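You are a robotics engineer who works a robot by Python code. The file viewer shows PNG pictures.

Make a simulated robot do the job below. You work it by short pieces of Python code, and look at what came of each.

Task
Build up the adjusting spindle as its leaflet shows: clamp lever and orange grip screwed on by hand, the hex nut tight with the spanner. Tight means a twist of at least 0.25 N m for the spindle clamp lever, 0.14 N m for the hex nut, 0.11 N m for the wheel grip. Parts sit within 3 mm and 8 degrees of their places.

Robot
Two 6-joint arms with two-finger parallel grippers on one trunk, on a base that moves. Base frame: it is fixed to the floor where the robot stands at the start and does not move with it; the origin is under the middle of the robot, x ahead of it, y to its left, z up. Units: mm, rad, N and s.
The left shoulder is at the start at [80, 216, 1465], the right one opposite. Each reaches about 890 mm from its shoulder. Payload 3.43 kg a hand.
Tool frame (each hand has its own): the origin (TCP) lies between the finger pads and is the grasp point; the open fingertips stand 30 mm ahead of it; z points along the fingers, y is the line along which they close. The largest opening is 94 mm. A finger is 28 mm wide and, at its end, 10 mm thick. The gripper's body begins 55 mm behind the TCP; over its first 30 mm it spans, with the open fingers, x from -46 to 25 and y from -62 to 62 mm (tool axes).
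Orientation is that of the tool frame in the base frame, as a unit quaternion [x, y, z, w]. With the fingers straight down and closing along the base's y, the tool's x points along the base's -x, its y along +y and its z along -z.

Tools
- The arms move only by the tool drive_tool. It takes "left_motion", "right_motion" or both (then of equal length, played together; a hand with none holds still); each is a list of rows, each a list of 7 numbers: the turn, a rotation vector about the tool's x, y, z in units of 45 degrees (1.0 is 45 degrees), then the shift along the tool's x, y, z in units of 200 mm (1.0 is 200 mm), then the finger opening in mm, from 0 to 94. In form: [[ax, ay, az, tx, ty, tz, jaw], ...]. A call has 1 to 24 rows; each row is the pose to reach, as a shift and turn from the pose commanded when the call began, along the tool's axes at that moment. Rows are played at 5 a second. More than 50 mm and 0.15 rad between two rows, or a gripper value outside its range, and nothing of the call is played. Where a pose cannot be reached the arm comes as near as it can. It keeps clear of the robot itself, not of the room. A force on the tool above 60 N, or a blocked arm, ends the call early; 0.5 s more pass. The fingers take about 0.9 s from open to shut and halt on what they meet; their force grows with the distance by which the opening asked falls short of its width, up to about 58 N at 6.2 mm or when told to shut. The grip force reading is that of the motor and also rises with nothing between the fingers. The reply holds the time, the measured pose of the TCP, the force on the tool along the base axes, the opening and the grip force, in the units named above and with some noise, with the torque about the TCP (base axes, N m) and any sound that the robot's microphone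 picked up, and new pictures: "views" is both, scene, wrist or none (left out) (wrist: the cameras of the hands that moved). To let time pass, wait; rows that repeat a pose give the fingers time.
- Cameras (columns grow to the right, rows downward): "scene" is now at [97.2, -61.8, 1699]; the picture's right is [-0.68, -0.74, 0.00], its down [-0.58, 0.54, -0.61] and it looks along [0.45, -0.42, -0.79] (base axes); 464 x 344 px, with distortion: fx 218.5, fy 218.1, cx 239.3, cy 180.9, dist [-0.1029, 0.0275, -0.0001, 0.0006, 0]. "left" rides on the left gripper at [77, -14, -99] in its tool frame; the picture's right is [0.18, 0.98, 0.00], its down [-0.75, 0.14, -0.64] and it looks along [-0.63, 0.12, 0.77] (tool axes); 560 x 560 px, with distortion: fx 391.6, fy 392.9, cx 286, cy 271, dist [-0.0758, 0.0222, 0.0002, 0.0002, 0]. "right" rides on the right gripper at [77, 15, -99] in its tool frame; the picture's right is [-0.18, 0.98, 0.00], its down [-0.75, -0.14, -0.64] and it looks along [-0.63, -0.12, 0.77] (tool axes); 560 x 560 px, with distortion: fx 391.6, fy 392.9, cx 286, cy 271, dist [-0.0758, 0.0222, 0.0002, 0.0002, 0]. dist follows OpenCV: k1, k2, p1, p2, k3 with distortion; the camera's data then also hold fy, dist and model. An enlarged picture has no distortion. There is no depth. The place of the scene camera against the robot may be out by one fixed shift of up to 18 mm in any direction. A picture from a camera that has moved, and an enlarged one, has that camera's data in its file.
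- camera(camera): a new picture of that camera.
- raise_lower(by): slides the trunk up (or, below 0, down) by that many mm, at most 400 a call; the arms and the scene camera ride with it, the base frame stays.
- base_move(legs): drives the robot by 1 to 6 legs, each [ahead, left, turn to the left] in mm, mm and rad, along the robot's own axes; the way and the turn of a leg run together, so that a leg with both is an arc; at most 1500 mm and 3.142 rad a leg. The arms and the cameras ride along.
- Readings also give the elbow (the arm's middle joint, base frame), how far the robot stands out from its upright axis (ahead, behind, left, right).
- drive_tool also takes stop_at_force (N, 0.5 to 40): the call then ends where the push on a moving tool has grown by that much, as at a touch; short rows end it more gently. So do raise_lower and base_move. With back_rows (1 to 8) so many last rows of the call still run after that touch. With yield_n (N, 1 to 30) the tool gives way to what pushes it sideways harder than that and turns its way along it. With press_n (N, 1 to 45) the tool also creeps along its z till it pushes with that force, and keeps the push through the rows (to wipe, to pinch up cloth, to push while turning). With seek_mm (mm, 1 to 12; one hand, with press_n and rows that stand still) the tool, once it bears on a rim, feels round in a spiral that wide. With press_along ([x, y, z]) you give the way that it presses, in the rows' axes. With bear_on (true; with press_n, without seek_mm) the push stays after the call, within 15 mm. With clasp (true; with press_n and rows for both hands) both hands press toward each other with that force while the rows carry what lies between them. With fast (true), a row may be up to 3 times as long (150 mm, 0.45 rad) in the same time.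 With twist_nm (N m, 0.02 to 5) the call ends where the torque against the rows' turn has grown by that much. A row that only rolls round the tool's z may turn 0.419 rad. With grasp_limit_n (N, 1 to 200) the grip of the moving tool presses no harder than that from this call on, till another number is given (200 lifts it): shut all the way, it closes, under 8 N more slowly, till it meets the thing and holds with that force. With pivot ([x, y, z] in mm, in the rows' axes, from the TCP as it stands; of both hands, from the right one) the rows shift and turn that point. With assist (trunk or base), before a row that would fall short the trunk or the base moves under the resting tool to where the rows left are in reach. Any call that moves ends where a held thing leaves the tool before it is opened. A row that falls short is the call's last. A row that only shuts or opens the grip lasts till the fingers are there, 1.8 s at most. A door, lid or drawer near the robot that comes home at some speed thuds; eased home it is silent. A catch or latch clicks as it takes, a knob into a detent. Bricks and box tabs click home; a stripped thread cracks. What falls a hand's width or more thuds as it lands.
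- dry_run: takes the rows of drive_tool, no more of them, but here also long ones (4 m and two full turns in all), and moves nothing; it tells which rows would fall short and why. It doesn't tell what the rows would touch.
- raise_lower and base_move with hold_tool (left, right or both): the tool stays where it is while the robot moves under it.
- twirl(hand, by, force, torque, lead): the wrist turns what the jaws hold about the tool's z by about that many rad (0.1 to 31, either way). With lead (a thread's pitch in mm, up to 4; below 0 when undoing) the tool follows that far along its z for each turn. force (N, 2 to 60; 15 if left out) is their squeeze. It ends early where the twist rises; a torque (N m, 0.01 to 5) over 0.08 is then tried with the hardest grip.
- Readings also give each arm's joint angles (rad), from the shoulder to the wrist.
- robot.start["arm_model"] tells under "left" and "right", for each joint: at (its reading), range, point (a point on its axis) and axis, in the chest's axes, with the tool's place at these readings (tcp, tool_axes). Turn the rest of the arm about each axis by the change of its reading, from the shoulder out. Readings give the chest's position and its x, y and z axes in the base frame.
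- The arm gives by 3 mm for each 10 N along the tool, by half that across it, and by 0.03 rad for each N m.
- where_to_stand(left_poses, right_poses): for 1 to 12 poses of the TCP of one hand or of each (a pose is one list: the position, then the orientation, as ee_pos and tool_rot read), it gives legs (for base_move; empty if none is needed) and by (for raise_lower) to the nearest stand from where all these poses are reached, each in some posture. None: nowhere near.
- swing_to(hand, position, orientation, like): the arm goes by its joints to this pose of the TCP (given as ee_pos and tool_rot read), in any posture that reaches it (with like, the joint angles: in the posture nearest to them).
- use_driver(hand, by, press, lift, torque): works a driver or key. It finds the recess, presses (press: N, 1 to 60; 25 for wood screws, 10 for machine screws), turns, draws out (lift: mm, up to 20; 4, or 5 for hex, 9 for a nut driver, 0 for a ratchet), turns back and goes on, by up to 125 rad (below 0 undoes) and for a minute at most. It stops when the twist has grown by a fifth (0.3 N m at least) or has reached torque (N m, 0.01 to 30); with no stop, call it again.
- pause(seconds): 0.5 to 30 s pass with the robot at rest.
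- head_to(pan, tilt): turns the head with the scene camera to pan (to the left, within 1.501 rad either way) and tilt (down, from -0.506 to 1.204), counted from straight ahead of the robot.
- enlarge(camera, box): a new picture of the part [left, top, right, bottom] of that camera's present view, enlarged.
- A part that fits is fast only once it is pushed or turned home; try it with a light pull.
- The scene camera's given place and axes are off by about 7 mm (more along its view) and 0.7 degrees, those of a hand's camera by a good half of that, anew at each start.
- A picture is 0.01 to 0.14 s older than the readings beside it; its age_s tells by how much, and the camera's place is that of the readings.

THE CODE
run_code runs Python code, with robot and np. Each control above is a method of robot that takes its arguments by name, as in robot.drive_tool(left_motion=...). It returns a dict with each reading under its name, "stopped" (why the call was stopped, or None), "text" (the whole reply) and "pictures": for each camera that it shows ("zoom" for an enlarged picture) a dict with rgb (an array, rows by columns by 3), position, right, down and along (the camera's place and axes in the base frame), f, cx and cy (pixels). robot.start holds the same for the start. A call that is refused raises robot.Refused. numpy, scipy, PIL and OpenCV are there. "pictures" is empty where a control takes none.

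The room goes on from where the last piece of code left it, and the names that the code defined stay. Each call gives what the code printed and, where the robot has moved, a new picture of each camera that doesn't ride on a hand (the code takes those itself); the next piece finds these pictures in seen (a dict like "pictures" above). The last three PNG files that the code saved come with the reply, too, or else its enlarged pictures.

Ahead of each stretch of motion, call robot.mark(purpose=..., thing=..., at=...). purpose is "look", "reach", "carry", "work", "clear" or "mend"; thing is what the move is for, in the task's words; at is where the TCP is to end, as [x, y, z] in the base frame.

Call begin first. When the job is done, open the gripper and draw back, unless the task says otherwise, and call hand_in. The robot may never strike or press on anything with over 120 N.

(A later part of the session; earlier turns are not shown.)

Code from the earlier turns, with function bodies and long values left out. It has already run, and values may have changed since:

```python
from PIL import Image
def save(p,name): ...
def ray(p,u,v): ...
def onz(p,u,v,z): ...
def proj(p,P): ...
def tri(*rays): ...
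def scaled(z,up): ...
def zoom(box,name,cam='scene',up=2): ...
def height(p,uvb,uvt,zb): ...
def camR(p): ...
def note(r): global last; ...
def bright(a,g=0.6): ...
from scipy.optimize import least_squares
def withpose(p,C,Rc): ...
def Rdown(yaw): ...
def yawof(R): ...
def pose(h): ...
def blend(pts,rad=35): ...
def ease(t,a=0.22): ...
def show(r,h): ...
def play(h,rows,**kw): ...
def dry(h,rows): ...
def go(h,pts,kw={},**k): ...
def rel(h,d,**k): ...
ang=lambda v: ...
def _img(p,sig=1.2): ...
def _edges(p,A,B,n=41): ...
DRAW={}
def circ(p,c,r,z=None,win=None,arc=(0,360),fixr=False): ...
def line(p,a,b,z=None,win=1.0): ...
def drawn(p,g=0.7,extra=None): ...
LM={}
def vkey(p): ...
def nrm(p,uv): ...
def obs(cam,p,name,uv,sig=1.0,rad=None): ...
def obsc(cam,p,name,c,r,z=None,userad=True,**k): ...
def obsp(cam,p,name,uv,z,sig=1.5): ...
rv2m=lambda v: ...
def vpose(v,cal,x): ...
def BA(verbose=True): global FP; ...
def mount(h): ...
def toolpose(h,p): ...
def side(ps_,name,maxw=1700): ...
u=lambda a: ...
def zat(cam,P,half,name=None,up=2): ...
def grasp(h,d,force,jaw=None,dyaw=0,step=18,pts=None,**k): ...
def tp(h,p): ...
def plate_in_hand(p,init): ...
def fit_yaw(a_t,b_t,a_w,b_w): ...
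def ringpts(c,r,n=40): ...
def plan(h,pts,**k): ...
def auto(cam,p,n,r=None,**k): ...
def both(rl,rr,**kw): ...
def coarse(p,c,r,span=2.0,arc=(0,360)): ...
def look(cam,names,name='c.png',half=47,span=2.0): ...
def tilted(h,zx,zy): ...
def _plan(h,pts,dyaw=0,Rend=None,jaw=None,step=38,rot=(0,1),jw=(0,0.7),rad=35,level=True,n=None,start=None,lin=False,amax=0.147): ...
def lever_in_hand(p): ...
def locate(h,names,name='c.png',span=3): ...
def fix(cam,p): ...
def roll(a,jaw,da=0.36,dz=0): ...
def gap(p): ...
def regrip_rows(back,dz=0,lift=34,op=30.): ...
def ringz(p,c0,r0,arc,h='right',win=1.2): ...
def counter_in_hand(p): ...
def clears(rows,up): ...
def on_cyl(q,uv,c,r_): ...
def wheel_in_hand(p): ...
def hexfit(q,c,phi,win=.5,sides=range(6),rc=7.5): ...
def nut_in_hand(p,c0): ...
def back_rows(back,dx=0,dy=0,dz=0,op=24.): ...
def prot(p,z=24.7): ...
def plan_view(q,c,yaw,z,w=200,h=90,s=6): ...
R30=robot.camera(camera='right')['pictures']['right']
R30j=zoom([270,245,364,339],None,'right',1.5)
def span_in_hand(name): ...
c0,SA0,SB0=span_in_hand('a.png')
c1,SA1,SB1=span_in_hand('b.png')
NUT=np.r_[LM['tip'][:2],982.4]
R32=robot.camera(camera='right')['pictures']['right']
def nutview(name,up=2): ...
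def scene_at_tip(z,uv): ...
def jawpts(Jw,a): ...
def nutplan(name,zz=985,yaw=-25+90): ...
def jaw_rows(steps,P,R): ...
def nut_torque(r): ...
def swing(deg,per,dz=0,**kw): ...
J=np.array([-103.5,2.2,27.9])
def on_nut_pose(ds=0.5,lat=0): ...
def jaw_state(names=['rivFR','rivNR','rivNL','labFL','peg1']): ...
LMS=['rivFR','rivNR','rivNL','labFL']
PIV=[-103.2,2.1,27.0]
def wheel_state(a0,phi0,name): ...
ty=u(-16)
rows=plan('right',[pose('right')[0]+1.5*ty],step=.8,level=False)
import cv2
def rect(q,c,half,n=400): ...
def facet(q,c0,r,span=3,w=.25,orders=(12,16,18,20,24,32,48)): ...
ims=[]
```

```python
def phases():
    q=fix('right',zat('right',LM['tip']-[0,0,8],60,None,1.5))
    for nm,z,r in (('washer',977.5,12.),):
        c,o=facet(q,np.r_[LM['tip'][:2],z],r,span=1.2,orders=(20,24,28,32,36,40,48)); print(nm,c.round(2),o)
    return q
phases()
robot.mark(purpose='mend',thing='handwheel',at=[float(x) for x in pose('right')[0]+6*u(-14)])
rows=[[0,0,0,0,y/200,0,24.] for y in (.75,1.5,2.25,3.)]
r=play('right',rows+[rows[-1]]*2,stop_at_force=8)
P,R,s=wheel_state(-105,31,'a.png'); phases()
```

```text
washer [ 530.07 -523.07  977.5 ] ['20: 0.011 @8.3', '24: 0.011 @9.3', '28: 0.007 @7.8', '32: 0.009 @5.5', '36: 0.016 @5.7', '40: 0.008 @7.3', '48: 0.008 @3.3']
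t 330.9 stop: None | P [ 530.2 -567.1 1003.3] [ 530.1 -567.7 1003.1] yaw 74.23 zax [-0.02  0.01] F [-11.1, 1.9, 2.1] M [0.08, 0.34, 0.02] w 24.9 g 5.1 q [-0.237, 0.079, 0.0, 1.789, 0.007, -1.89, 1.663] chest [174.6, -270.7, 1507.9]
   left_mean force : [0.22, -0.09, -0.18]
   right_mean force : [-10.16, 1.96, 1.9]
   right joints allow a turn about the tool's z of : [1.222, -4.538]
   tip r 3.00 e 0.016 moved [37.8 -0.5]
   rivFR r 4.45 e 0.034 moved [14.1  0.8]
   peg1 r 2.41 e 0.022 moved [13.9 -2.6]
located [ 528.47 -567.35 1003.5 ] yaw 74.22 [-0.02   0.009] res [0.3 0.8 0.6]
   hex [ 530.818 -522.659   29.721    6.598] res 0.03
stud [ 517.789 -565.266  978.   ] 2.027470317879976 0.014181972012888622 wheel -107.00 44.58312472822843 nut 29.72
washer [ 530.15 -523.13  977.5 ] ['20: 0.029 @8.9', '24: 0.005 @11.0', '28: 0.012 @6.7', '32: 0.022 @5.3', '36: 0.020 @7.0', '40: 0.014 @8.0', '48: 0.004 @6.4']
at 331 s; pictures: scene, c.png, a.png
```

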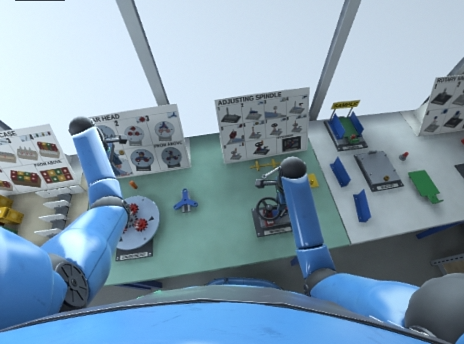

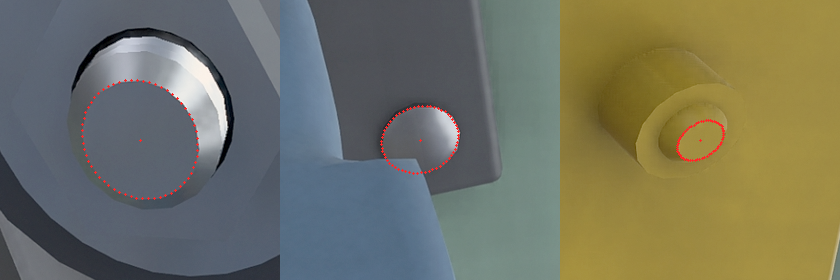

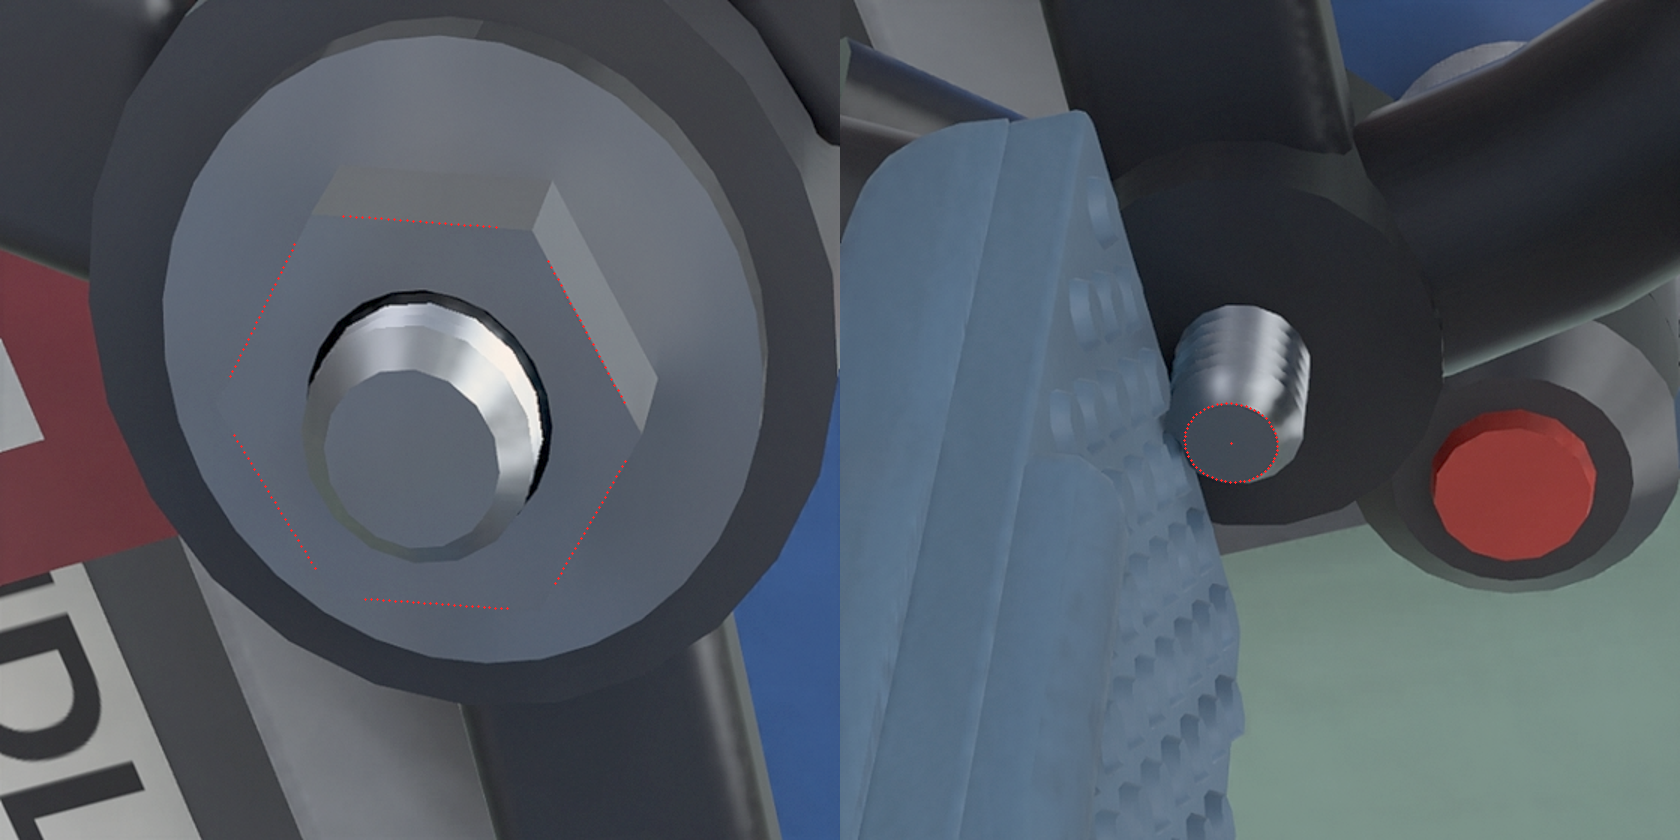

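```python
r=note(robot.pause(seconds=2)); print(r['time_s'],r['right_contact_force'],r.get('right_mean force'),r['right_moment'])
P,R,s=wheel_state(-106,30.5,'a.png')
```

```text
332.9 [-8.6, 1.1, 1.0] [-9.34, 1.38, 2.14] [0.08, 0.24, 0.02]
   tip r 3.00 e 0.012 moved [ 6.2 -3. ]
   rivFR r 4.44 e 0.024 moved [2.6 0.3]
   peg1 r 2.42 e 0.022 moved [ 3.3 -3.8]
located [ 529.43 -567.77 1003.2 ] yaw 74.26 [-0.017  0.007] res [0.1 0.8 0.6]
   hex [ 530.789 -522.631   31.197    6.576] res 0.024
stud [ 519.139 -565.525  978.   ] 2.0230975470263783 0.011094915224564517 wheel -105.24 44.45695996077881 nut 31.20
at 333 s; pictures: scene, c.png, a.png
```

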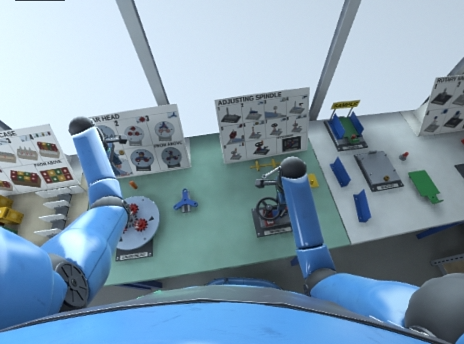

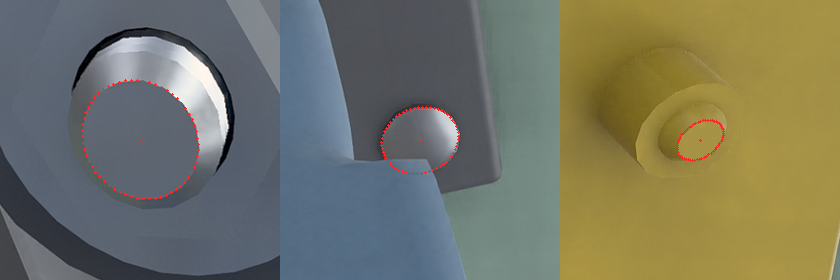

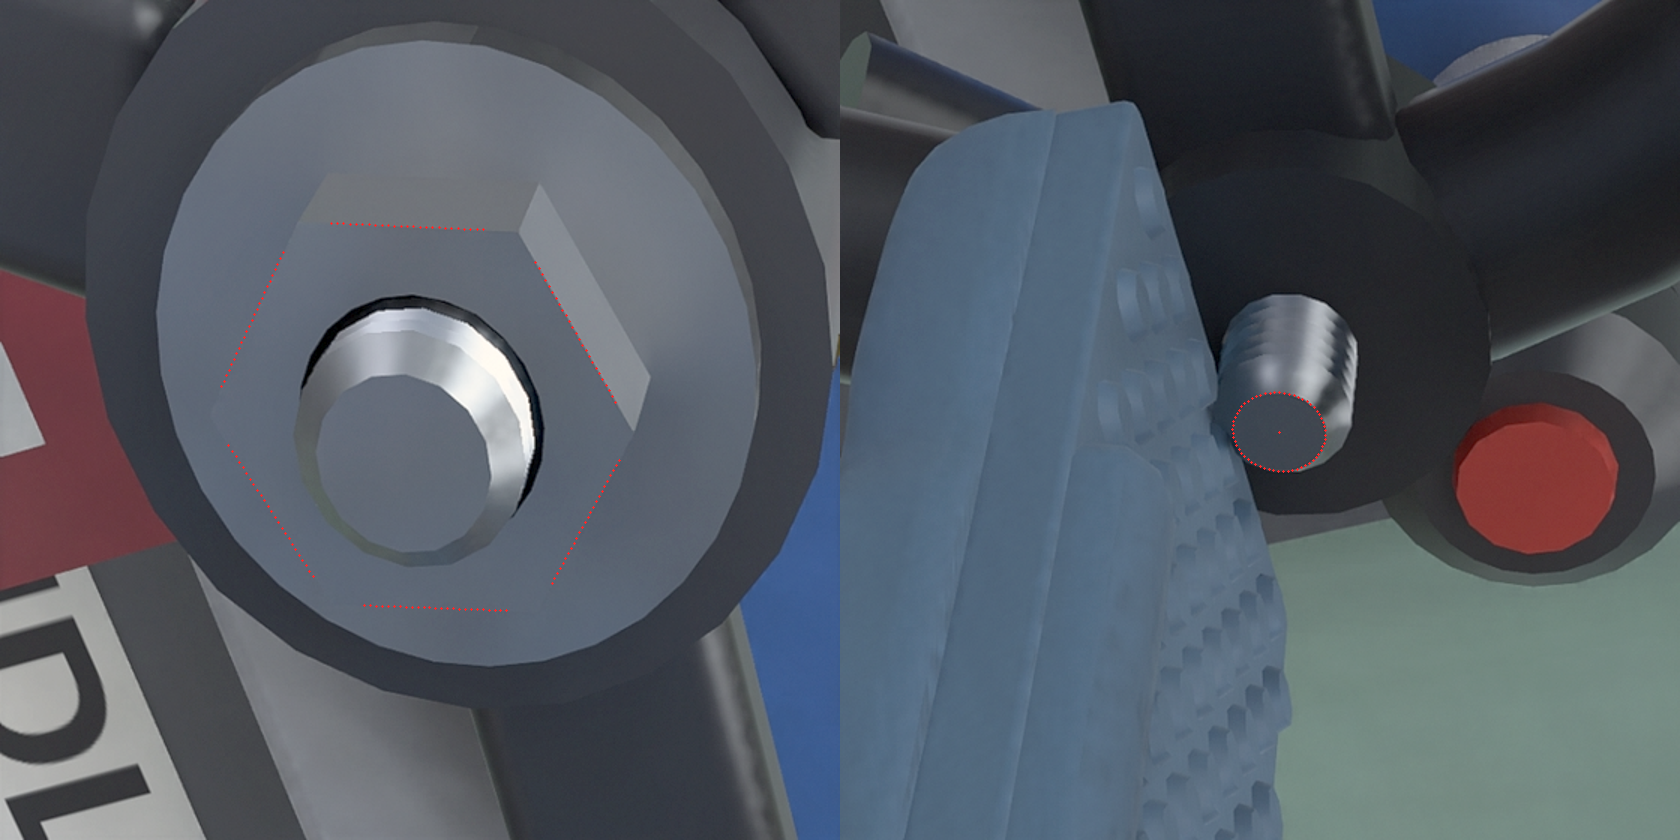

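```python
rows=[[0,0,0,0,y/200,0,24.] for y in np.linspace(.5,2.6,22)]
r=play('right',[[float(v) for v in x] for x in rows],stop_at_force=8)
P,R,s=wheel_state(-101.8,34,'a.png')
```

```text
t 337.5 stop: None | P [ 533.1 -568.6 1003.1] [ 532.3 -568.6 1002.6] yaw 74.28 zax [-0.015  0.011] F [-7.8, 2.4, 1.5] M [0.08, 0.24, -0.02] w 24.7 g 4.0 q [-0.234, 0.086, 0.0, 1.782, 0.009, -1.885, 1.662] chest [174.3, -271.0, 1507.8]
   right joints allow a turn about the tool's z of : [1.222, -4.538]
   tip r 2.97 e 0.012 moved [-6.4 -2.2]
   rivFR r 4.33 e 0.029 moved [-8.1 -3.2]
   peg1 r 2.41 e 0.027 moved [-12.9  -5.1]
located [ 532.14 -568.64 1003.25] yaw 74.24 [-0.014  0.009] res [0.2 0.4 0.8]
   hex [ 530.798 -522.656   34.357    6.581] res 0.031
stud [ 522.02  -566.193  978.   ] 2.027480068199799 0.012949430919182436 wheel -101.43 44.4427582788813 nut 34.36
at 338 s; pictures: scene, c.png, a.png
```

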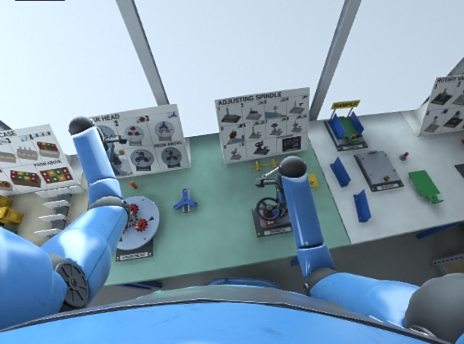

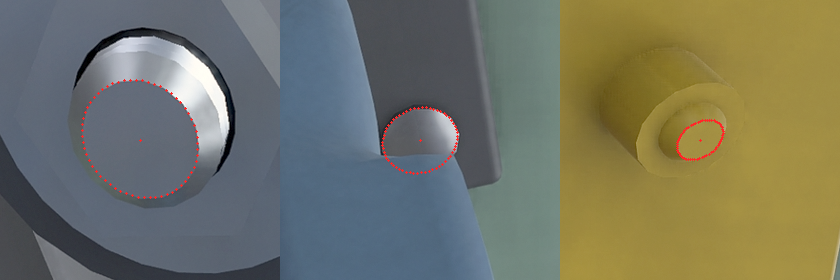

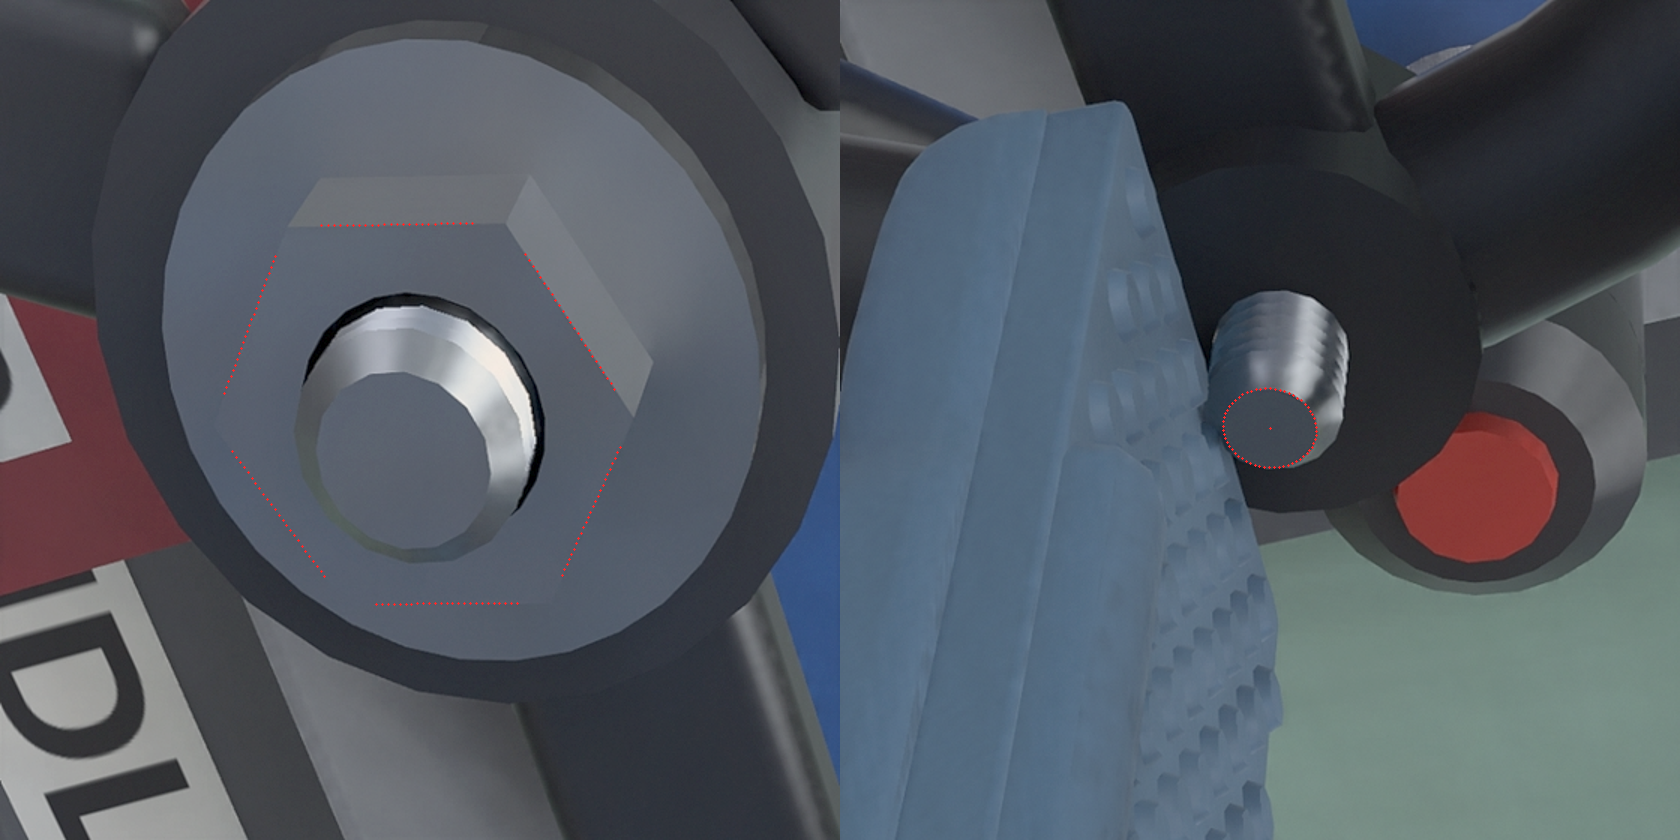

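```python
print(J,PIV,LMS,NUT); print({k:np.round(v,1) for k,v in LM.items()})
side([R30['rgb'],R32['rgb']],'a.png'); side([R30j['rgb']],'b.png')
```

```text
[-103.5    2.2   27.9] [-103.2, 2.1, 27.0] ['rivFR', 'rivNR', 'rivNL', 'labFL'] [ 530.82  -522.643  982.4  ]
{'rivFL': array([ 580.5, -486.1,  868.3]), 'rivNL': array([ 475.7, -464. ,  868.3]), 'rivFR': array([ 548.4, -639.9,  868.3]), 'tip': array([ 530.8, -522.6,  988.4]), 'stud': array([ 515.5, -596.3,  917.2]), 'pin': array([ 505.3, -517.4,  911.2]), 'rivNR': array([ 443.4, -618. ,  868.3]), 'washer': array([ 624.4, -743.3,  866.1]), 'nut': array([ 641.3, -668.6,  869.7]), 'lever': array([ 609.2, -784.7,  903.9]), 'trayFL': array([ 685.3, -643.1,  862. ]), 'trayNL': array([ 617. , -628.2,  862. ]), 'trayNR': array([ 579.1, -809.3,  862. ]), 'sleeve': array([928.7,  72.9, 878.7]), 'grip': array([886.1, -19.2, 907.6]), 'pl_big': array([ 690.1, -316.9,  867. ]), 'pl_pin': array([ 667.3, -329.6,  867. ]), 'pl_stud': array([ 726.7, -382.6,  867. ]), 'cn_big': array([ 704.4, -470.2,  891.2]), 'cn_pin': array([ 679.7, -478.4,  887.2]), 'ring': array([ 634.9, -587.4,  867.1]), 'sp_ring': array([ 717.7, -595.7,  868.3]), 'wh_c1': array([ 569.9, -337.1,  877.4]), 'wh_c2': array([ 570.5, -326.7,  877.5]), 'cl1': array([ 658.3, -474.5,  887.6]), 'cl2': array([ 668.7, -470.9,  887.6]), 'cl3': array([ 675.4, -491. ,  887.6]), 'cl4': array([ 664.9, -494.4,  887.7]), 'spacer': array([ 431.2, -719.7,  870.2]), 'labNR': array([ 442.2, -594. ,  867.4]), 'labFR': array([ 457.9, -597.2,  867.4]), 'labFL': array([ 480.5, -489. ,  867.4]), 'labNL': array([ 464.8, -486. ,  867.4]), 'peg1': array([ 655.4, -661.5,  875.9]), 'levend': array([ 641.7, -813.6,  906.4])}
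at 338 s; pictures: a.png, b.png
```

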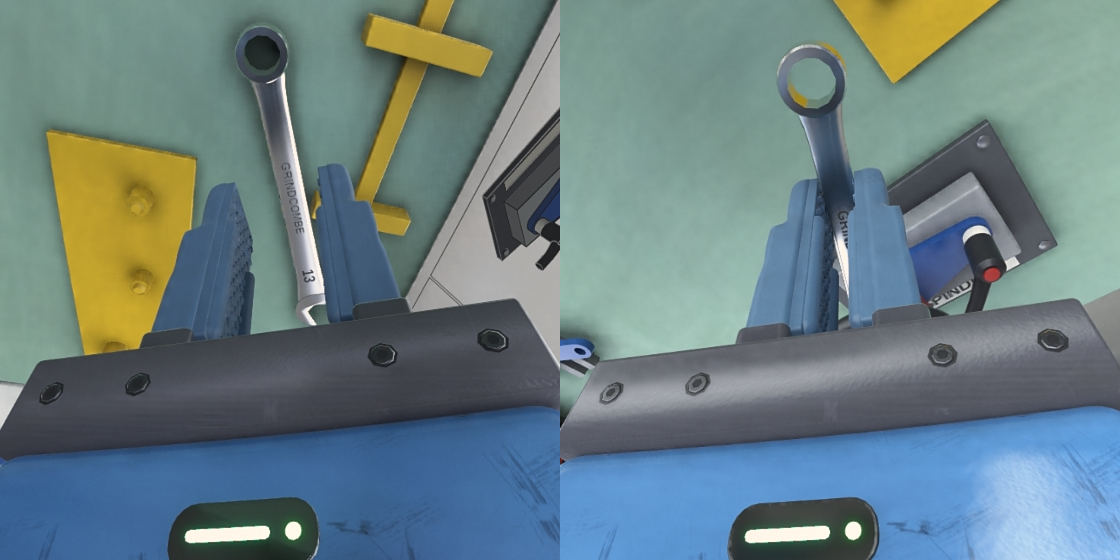

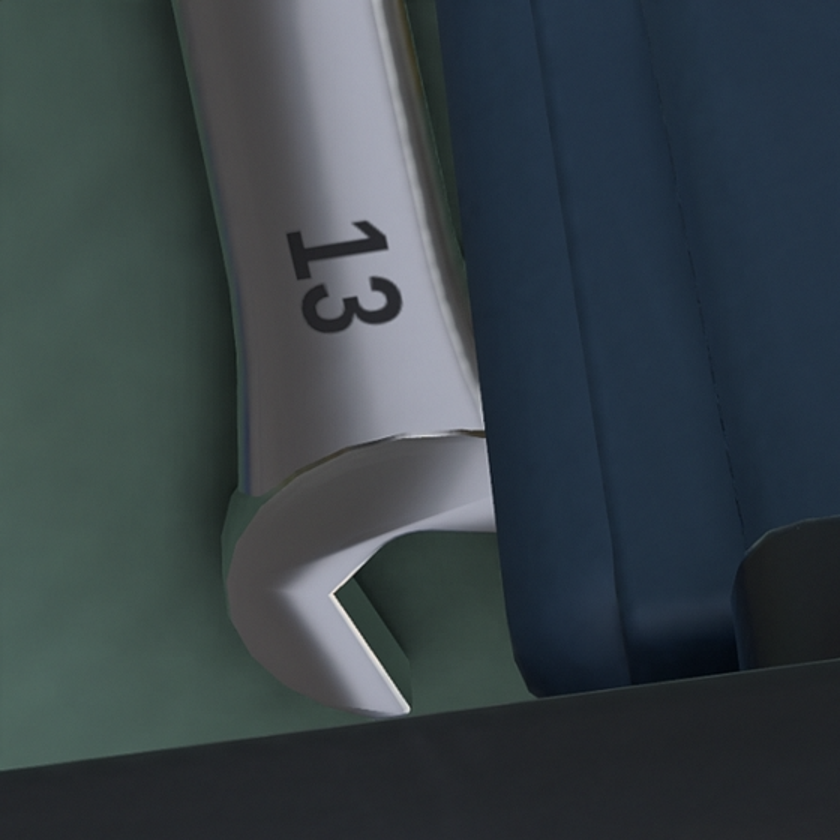

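```python
rows=[[0,0,0,0,y/200,0,24.] for y in np.linspace(.3,1.0,7)]+[[0,0,0,0,-6/200,0,24.],[0,0,0,0,-7/200,-6/200,24.],[0,0,0,0,-6/200,-18/200,24.]]
robot.mark(purpose='mend',thing='handwheel',at=[526.5,-567.,1021.])
r=play('right',[[float(v) for v in x] for x in rows])
P,R,s=wheel_state(-100.2,35.3,'a.png'); STUD=s
```

```text
t 340.0 stop: None | P [ 530.8 -569.  1019.4] [ 530.7 -568.1 1020.1] yaw 74.19 zax [-0.004  0.008] F [0.8, 0.5, -0.1] M [-0.03, 0.0, 0.02] w 23.6 g 0.1 q [-0.236, 0.082, 0.0, 1.845, 0.007, -1.932, 1.663] chest [177.7, -270.5, 1508.6]
   right joints allow a turn about the tool's z of : [1.222, -4.538]
   tip r 2.99 e 0.013 moved [ -5.7 -25. ]
   rivFR r 4.45 e 0.034 moved [ -3.5 -10.6]
   peg1 r 2.39 e 0.021 moved [ -2.  -14.3]
located [ 530.31 -568.44 1021.57] yaw 74.21 [-0.003  0.007] res [0.2 0.7 0.6]
   hex [ 530.823 -522.675   35.661    6.595] res 0.035
stud [ 523.018 -566.416  978.   ] 2.016320817331412 0.010643145494650508 wheel -100.11 44.4756321846384 nut 35.66
at 340 s; pictures: scene, c.png, a.png
```

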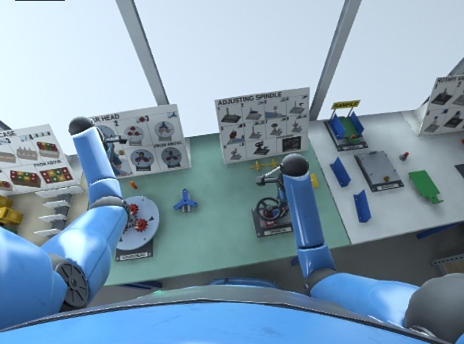

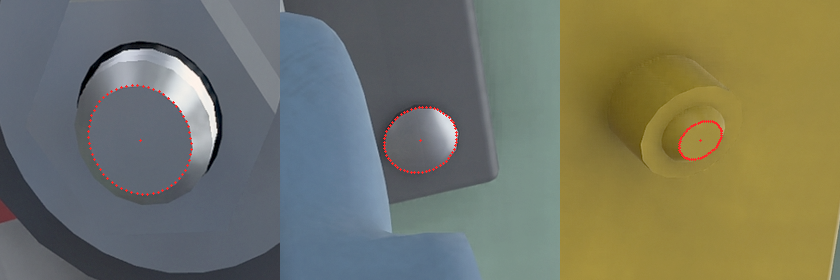

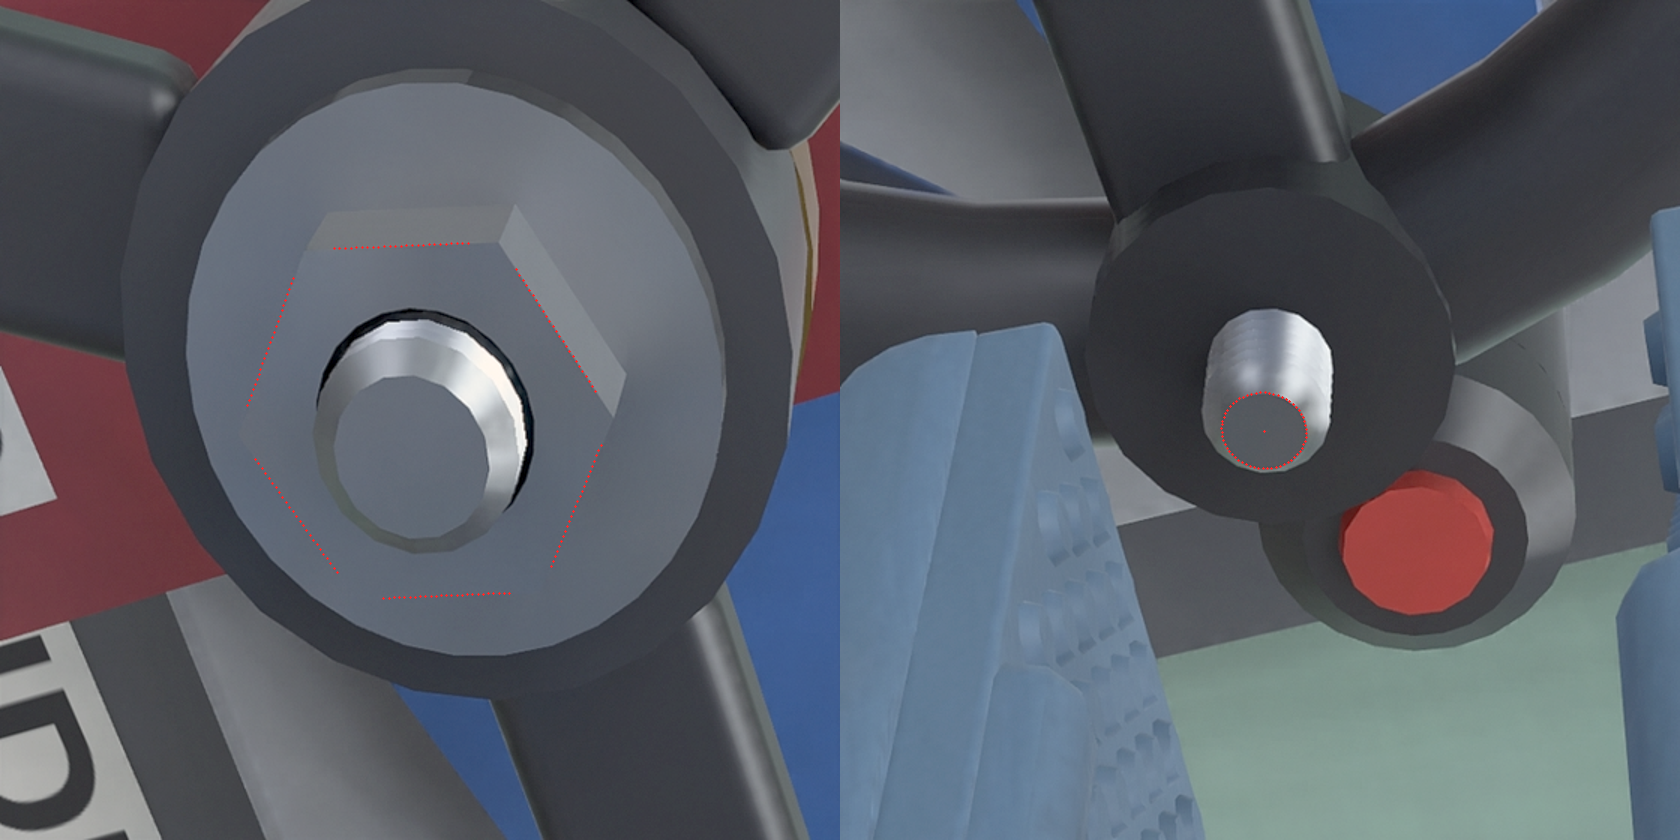

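```python
robot.mark(purpose='mend',thing='spanner',at=[726.4,-643.8,890.])
go('right',[np.array([726.4,-643.8,1016.])],dyaw=101.8-yawof(pose('right')[1]),jaw=24)
r=note(robot.raise_lower(by=-90)); show(r,'right'); show(r,'left')
R42=robot.camera(camera='right')['pictures']['right']
a=zat('right',LM['sp_ring'],47,None,1.5); b=zat('right',LM['sp_ring']+80*u(-78.2),60,None,1.5)
Image.fromarray(R42['rgb']).save('b.png'); side([a['rgb'],b['rgb']],'a.png')
for k in ('R30','R31a','SA0','SA1'):
    P,R=toolpose('right',globals()[k]); print(k,P,yawof(R))
```

```text
8 rows: every row is in reach
t 342.1 stop: None | P [ 727.2 -646.1 1017.3] [ 727.4 -646.4 1017.2] yaw 101.64 zax [-0.008  0.003] F [0.1, 0.5, -0.2] M [0.0, -0.03, 0.01] w 23.6 g 0.1 q [-0.169, 0.73, 0.0, 0.834, 0.002, -1.573, 1.115] chest [177.8, -270.6, 1508.6]
   right joints allow a turn about the tool's z of : [1.745, -4.014]
t 343.7 stop: None | P [ 727.7 -646.1  928.9] [ 727.5 -645.8  928.5] yaw 101.63 zax [-0.008  0.003] F [-0.2, 0.2, 0.3] M [-0.04, -0.02, 0.01] w 23.6 g 0.1 q [-0.169, 0.728, 0.0, 0.838, 0.002, -1.573, 1.117] chest [177.1, -270.1, 1419.4]
t 343.7 stop: None | P [885.3 -17.8 965.7] [885.5 -17.4 966.3] yaw -101.40 zax [-0.001  0.003] F [0.3, 0.0, -0.8] M [0.0, 0.01, 0.02] w 40.5 g 0.0 q [0.581, 0.604, 0.0, 1.176, -0.003, -1.78, 1.213] chest [177.1, -270.1, 1419.4]
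R30 [ 726.838 -642.457  934.322] 101.76145412850856
R31a [ 728.721 -642.919  889.935] 101.74798752965269
SA0 [ 728.721 -642.919  889.935] 101.74798752965269
SA1 [ 727.147 -643.369  980.278] 101.81530247759636
at 344 s; pictures: scene, b.png, a.png
```

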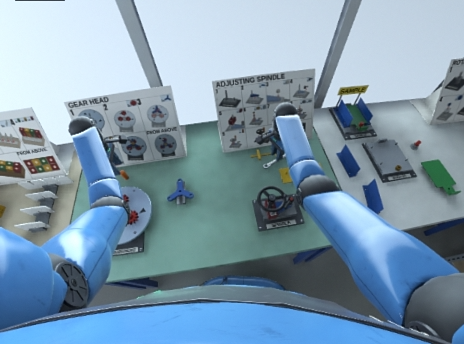

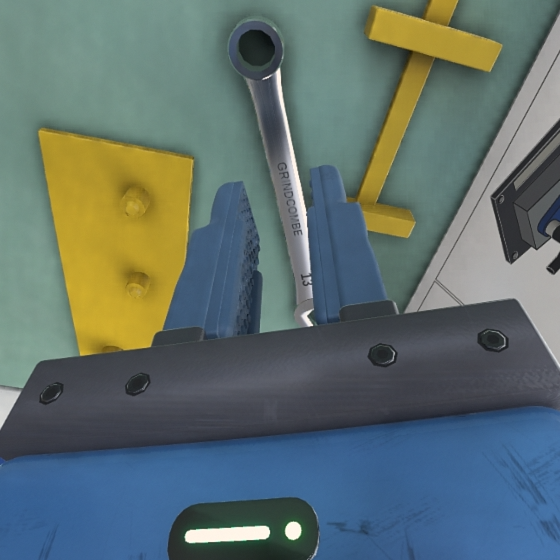

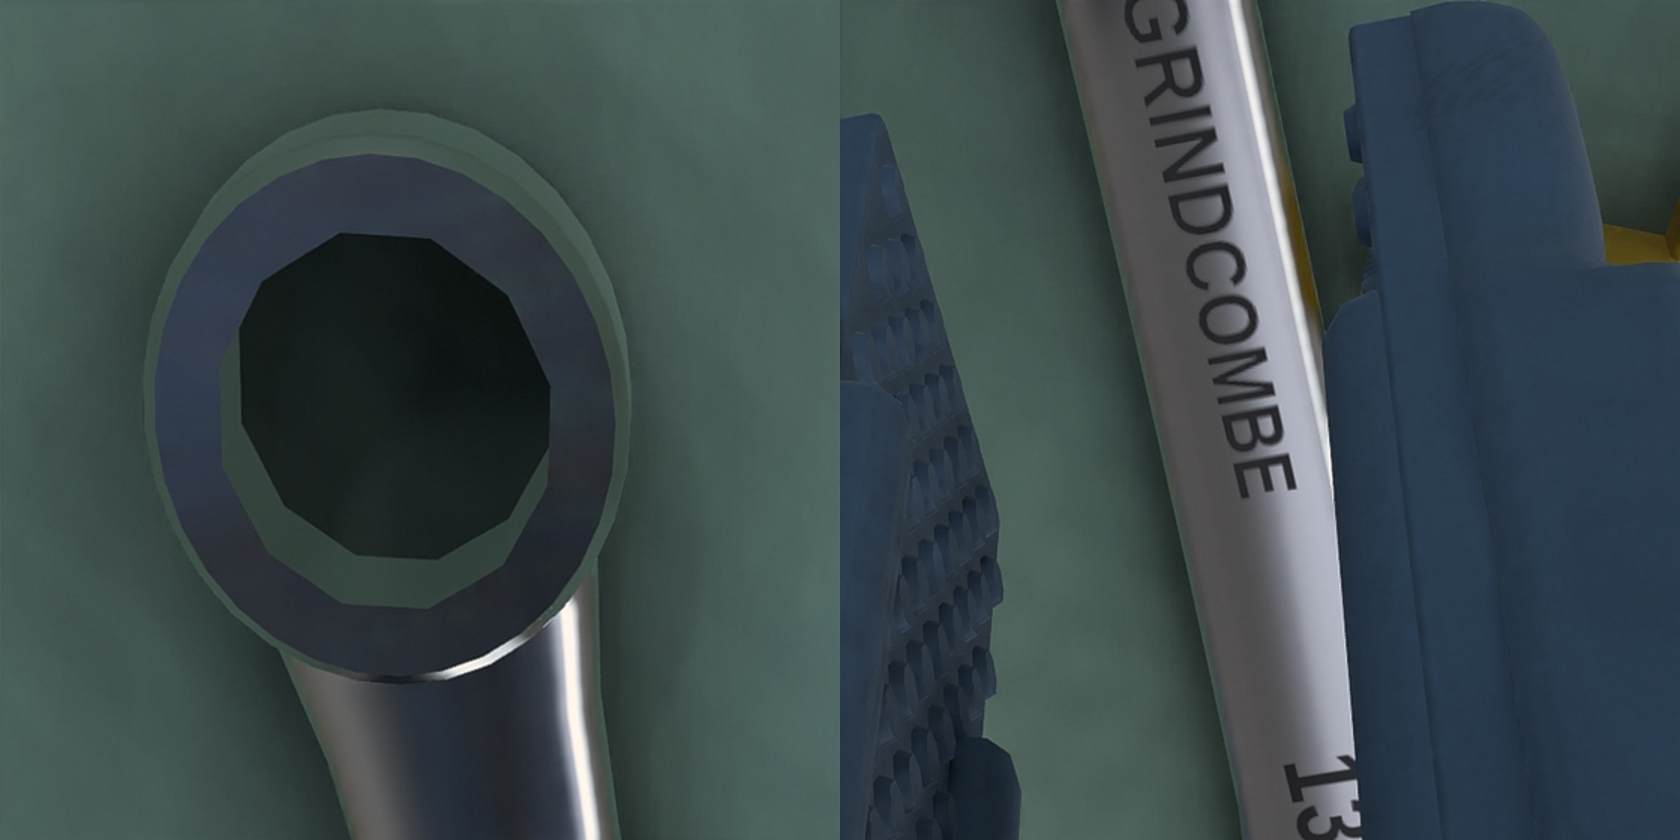

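```python
c_old=[ringz(x,coarse(tp('right',x),[48,0,21.6],7.06,2),7.06,(0,360),'right',.4) for x in (SA0,SA1)]
P,R=pose('right'); g=R.T@(LM['sp_ring']-P); print(g)
c=ringz(a,coarse(tp('right',a),g,7.06,3),7.06,(0,360),'right',.4)
print('shift in tool',c-c_old[0],'world',R@(c-c_old[0]),P+R@(c-c_old[0]))
print(line(tp('right',SB0),[-20,-6.6,26.8],[-42,-6.7,27],win=.9)); print(line(tp('right',SB1),[-20,-6.6,26.8],[-42,-6.7,27],win=.9))
side([drawn(a),drawn(SA1)],'a.png')
```

```text
ring r 7.06 [49.433  0.434 17.751] e 0.037
   ring r 7.06 [49.456  0.438 17.668] e 0.039
[50.84   0.864 60.499]
   ring r 7.06 [52.095  0.162 61.977] e 0.056
shift in tool [ 2.662 -0.272 44.226] world [ -1.139   2.684 -44.211] [ 726.37  -643.122  884.339]
(array([-19.999,  -6.76 ,  26.8  ]), array([-41.998,  -7.105,  27.   ]))
(array([-20.002,  -6.334,  26.8  ]), array([-41.999,  -6.895,  27.   ]))
at 344 s; pictures: a.png
```

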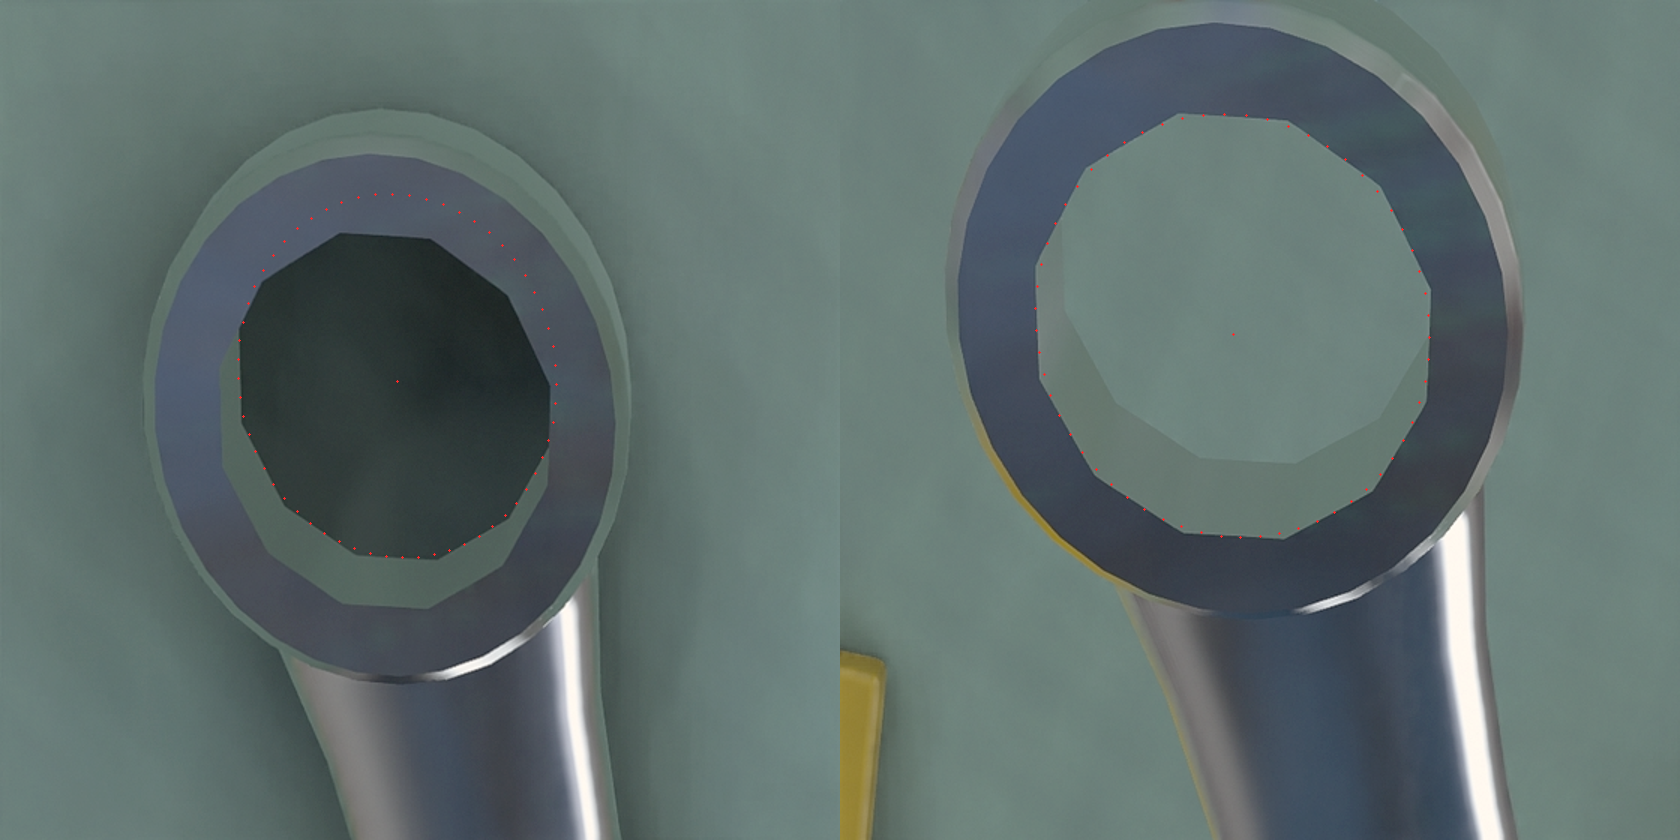

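```python
DRAW.pop(id(a['rgb']),None)
q=tp('right',a); c=ringz(a,onz(q,385,425,57.),7.06,(0,360),'right',.4); c=ringz(a,c,7.06,(0,360),'right',.3)
print('shift in tool',c-c_old[0],'world',R@(c-c_old[0]),P+R@(c-c_old[0]))
side([drawn(a)],'a.png')
```

```text
ring r 7.06 [51.647 -0.103 55.072] e 0.042
   ring r 7.06 [51.626 -0.116 55.219] e 0.036
shift in tool [ 2.193 -0.551 37.468] world [ -1.266   2.149 -37.453] [ 726.243 -643.658  891.097]
at 344 s; pictures: a.png
```

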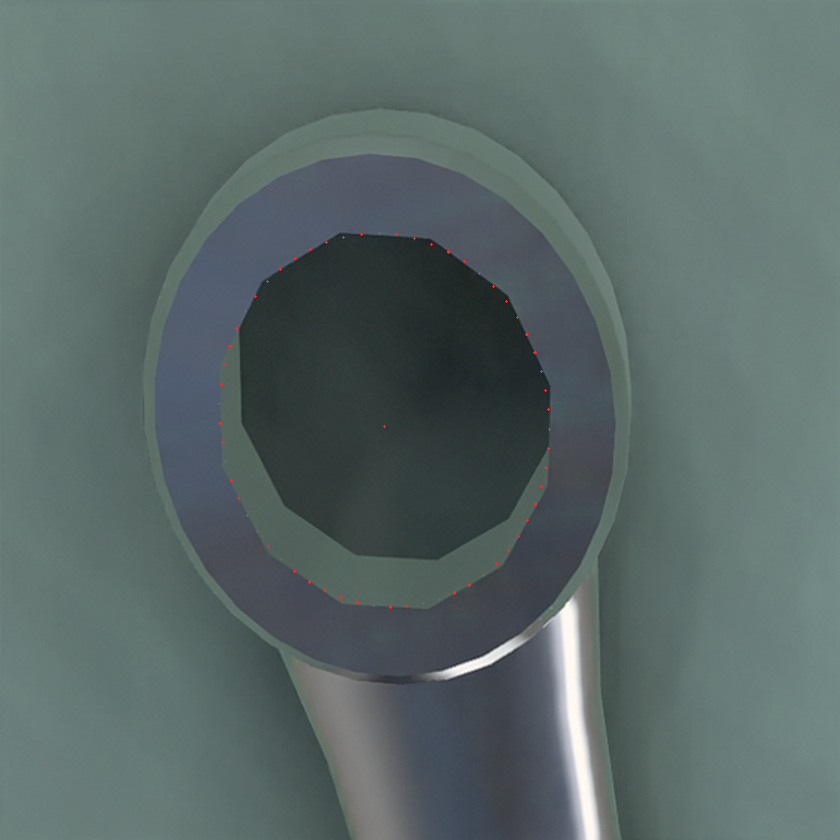

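```python
P,R=pose('right')
r=grasp('right',np.array([726.3,-643.7,890.4])-P,58,jaw=22,dyaw=101.8-yawof(R),step=14)
def in_hand():
    a=zoom([205,45,305,145],None,'right',1.5); b=zoom([240,200,340,300],None,'right',1.5)
    return a,b
SA2,SB2=in_hand(); q=tp('right',SA2)
c=ringz(SA2,c_old[0],7.06,(0,360),'right',.8); c=ringz(SA2,c,7.06,(0,360),'right',.3); print(c-c_old[0])
side([drawn(SA2),SB2['rgb']],'a.png'); side([SA0['rgb'],SB0['rgb']],'b.png')
```

```text
5 rows: every row is in reach
t 345.3 stop: None | P [ 725.8 -642.9  889.5] [ 726.  -643.4  889.6] yaw 101.55 zax [-0.006  0.001] F [-1.0, 1.0, 3.2] M [-0.06, -0.06, 0.03] w 12.1 g 58.4 q [-0.173, 0.761, 0.0, 0.653, 0.0, -1.421, 1.121] chest [176.6, -269.8, 1419.4]
   right joints allow a turn about the tool's z of : [1.745, -4.014]
   ring r 7.06 [49.765  0.243 17.631] e 0.053
   ring r 7.06 [49.673  0.193 18.028] e 0.033
[ 0.24  -0.241  0.277]
at 345 s; pictures: scene, a.png, b.png
```

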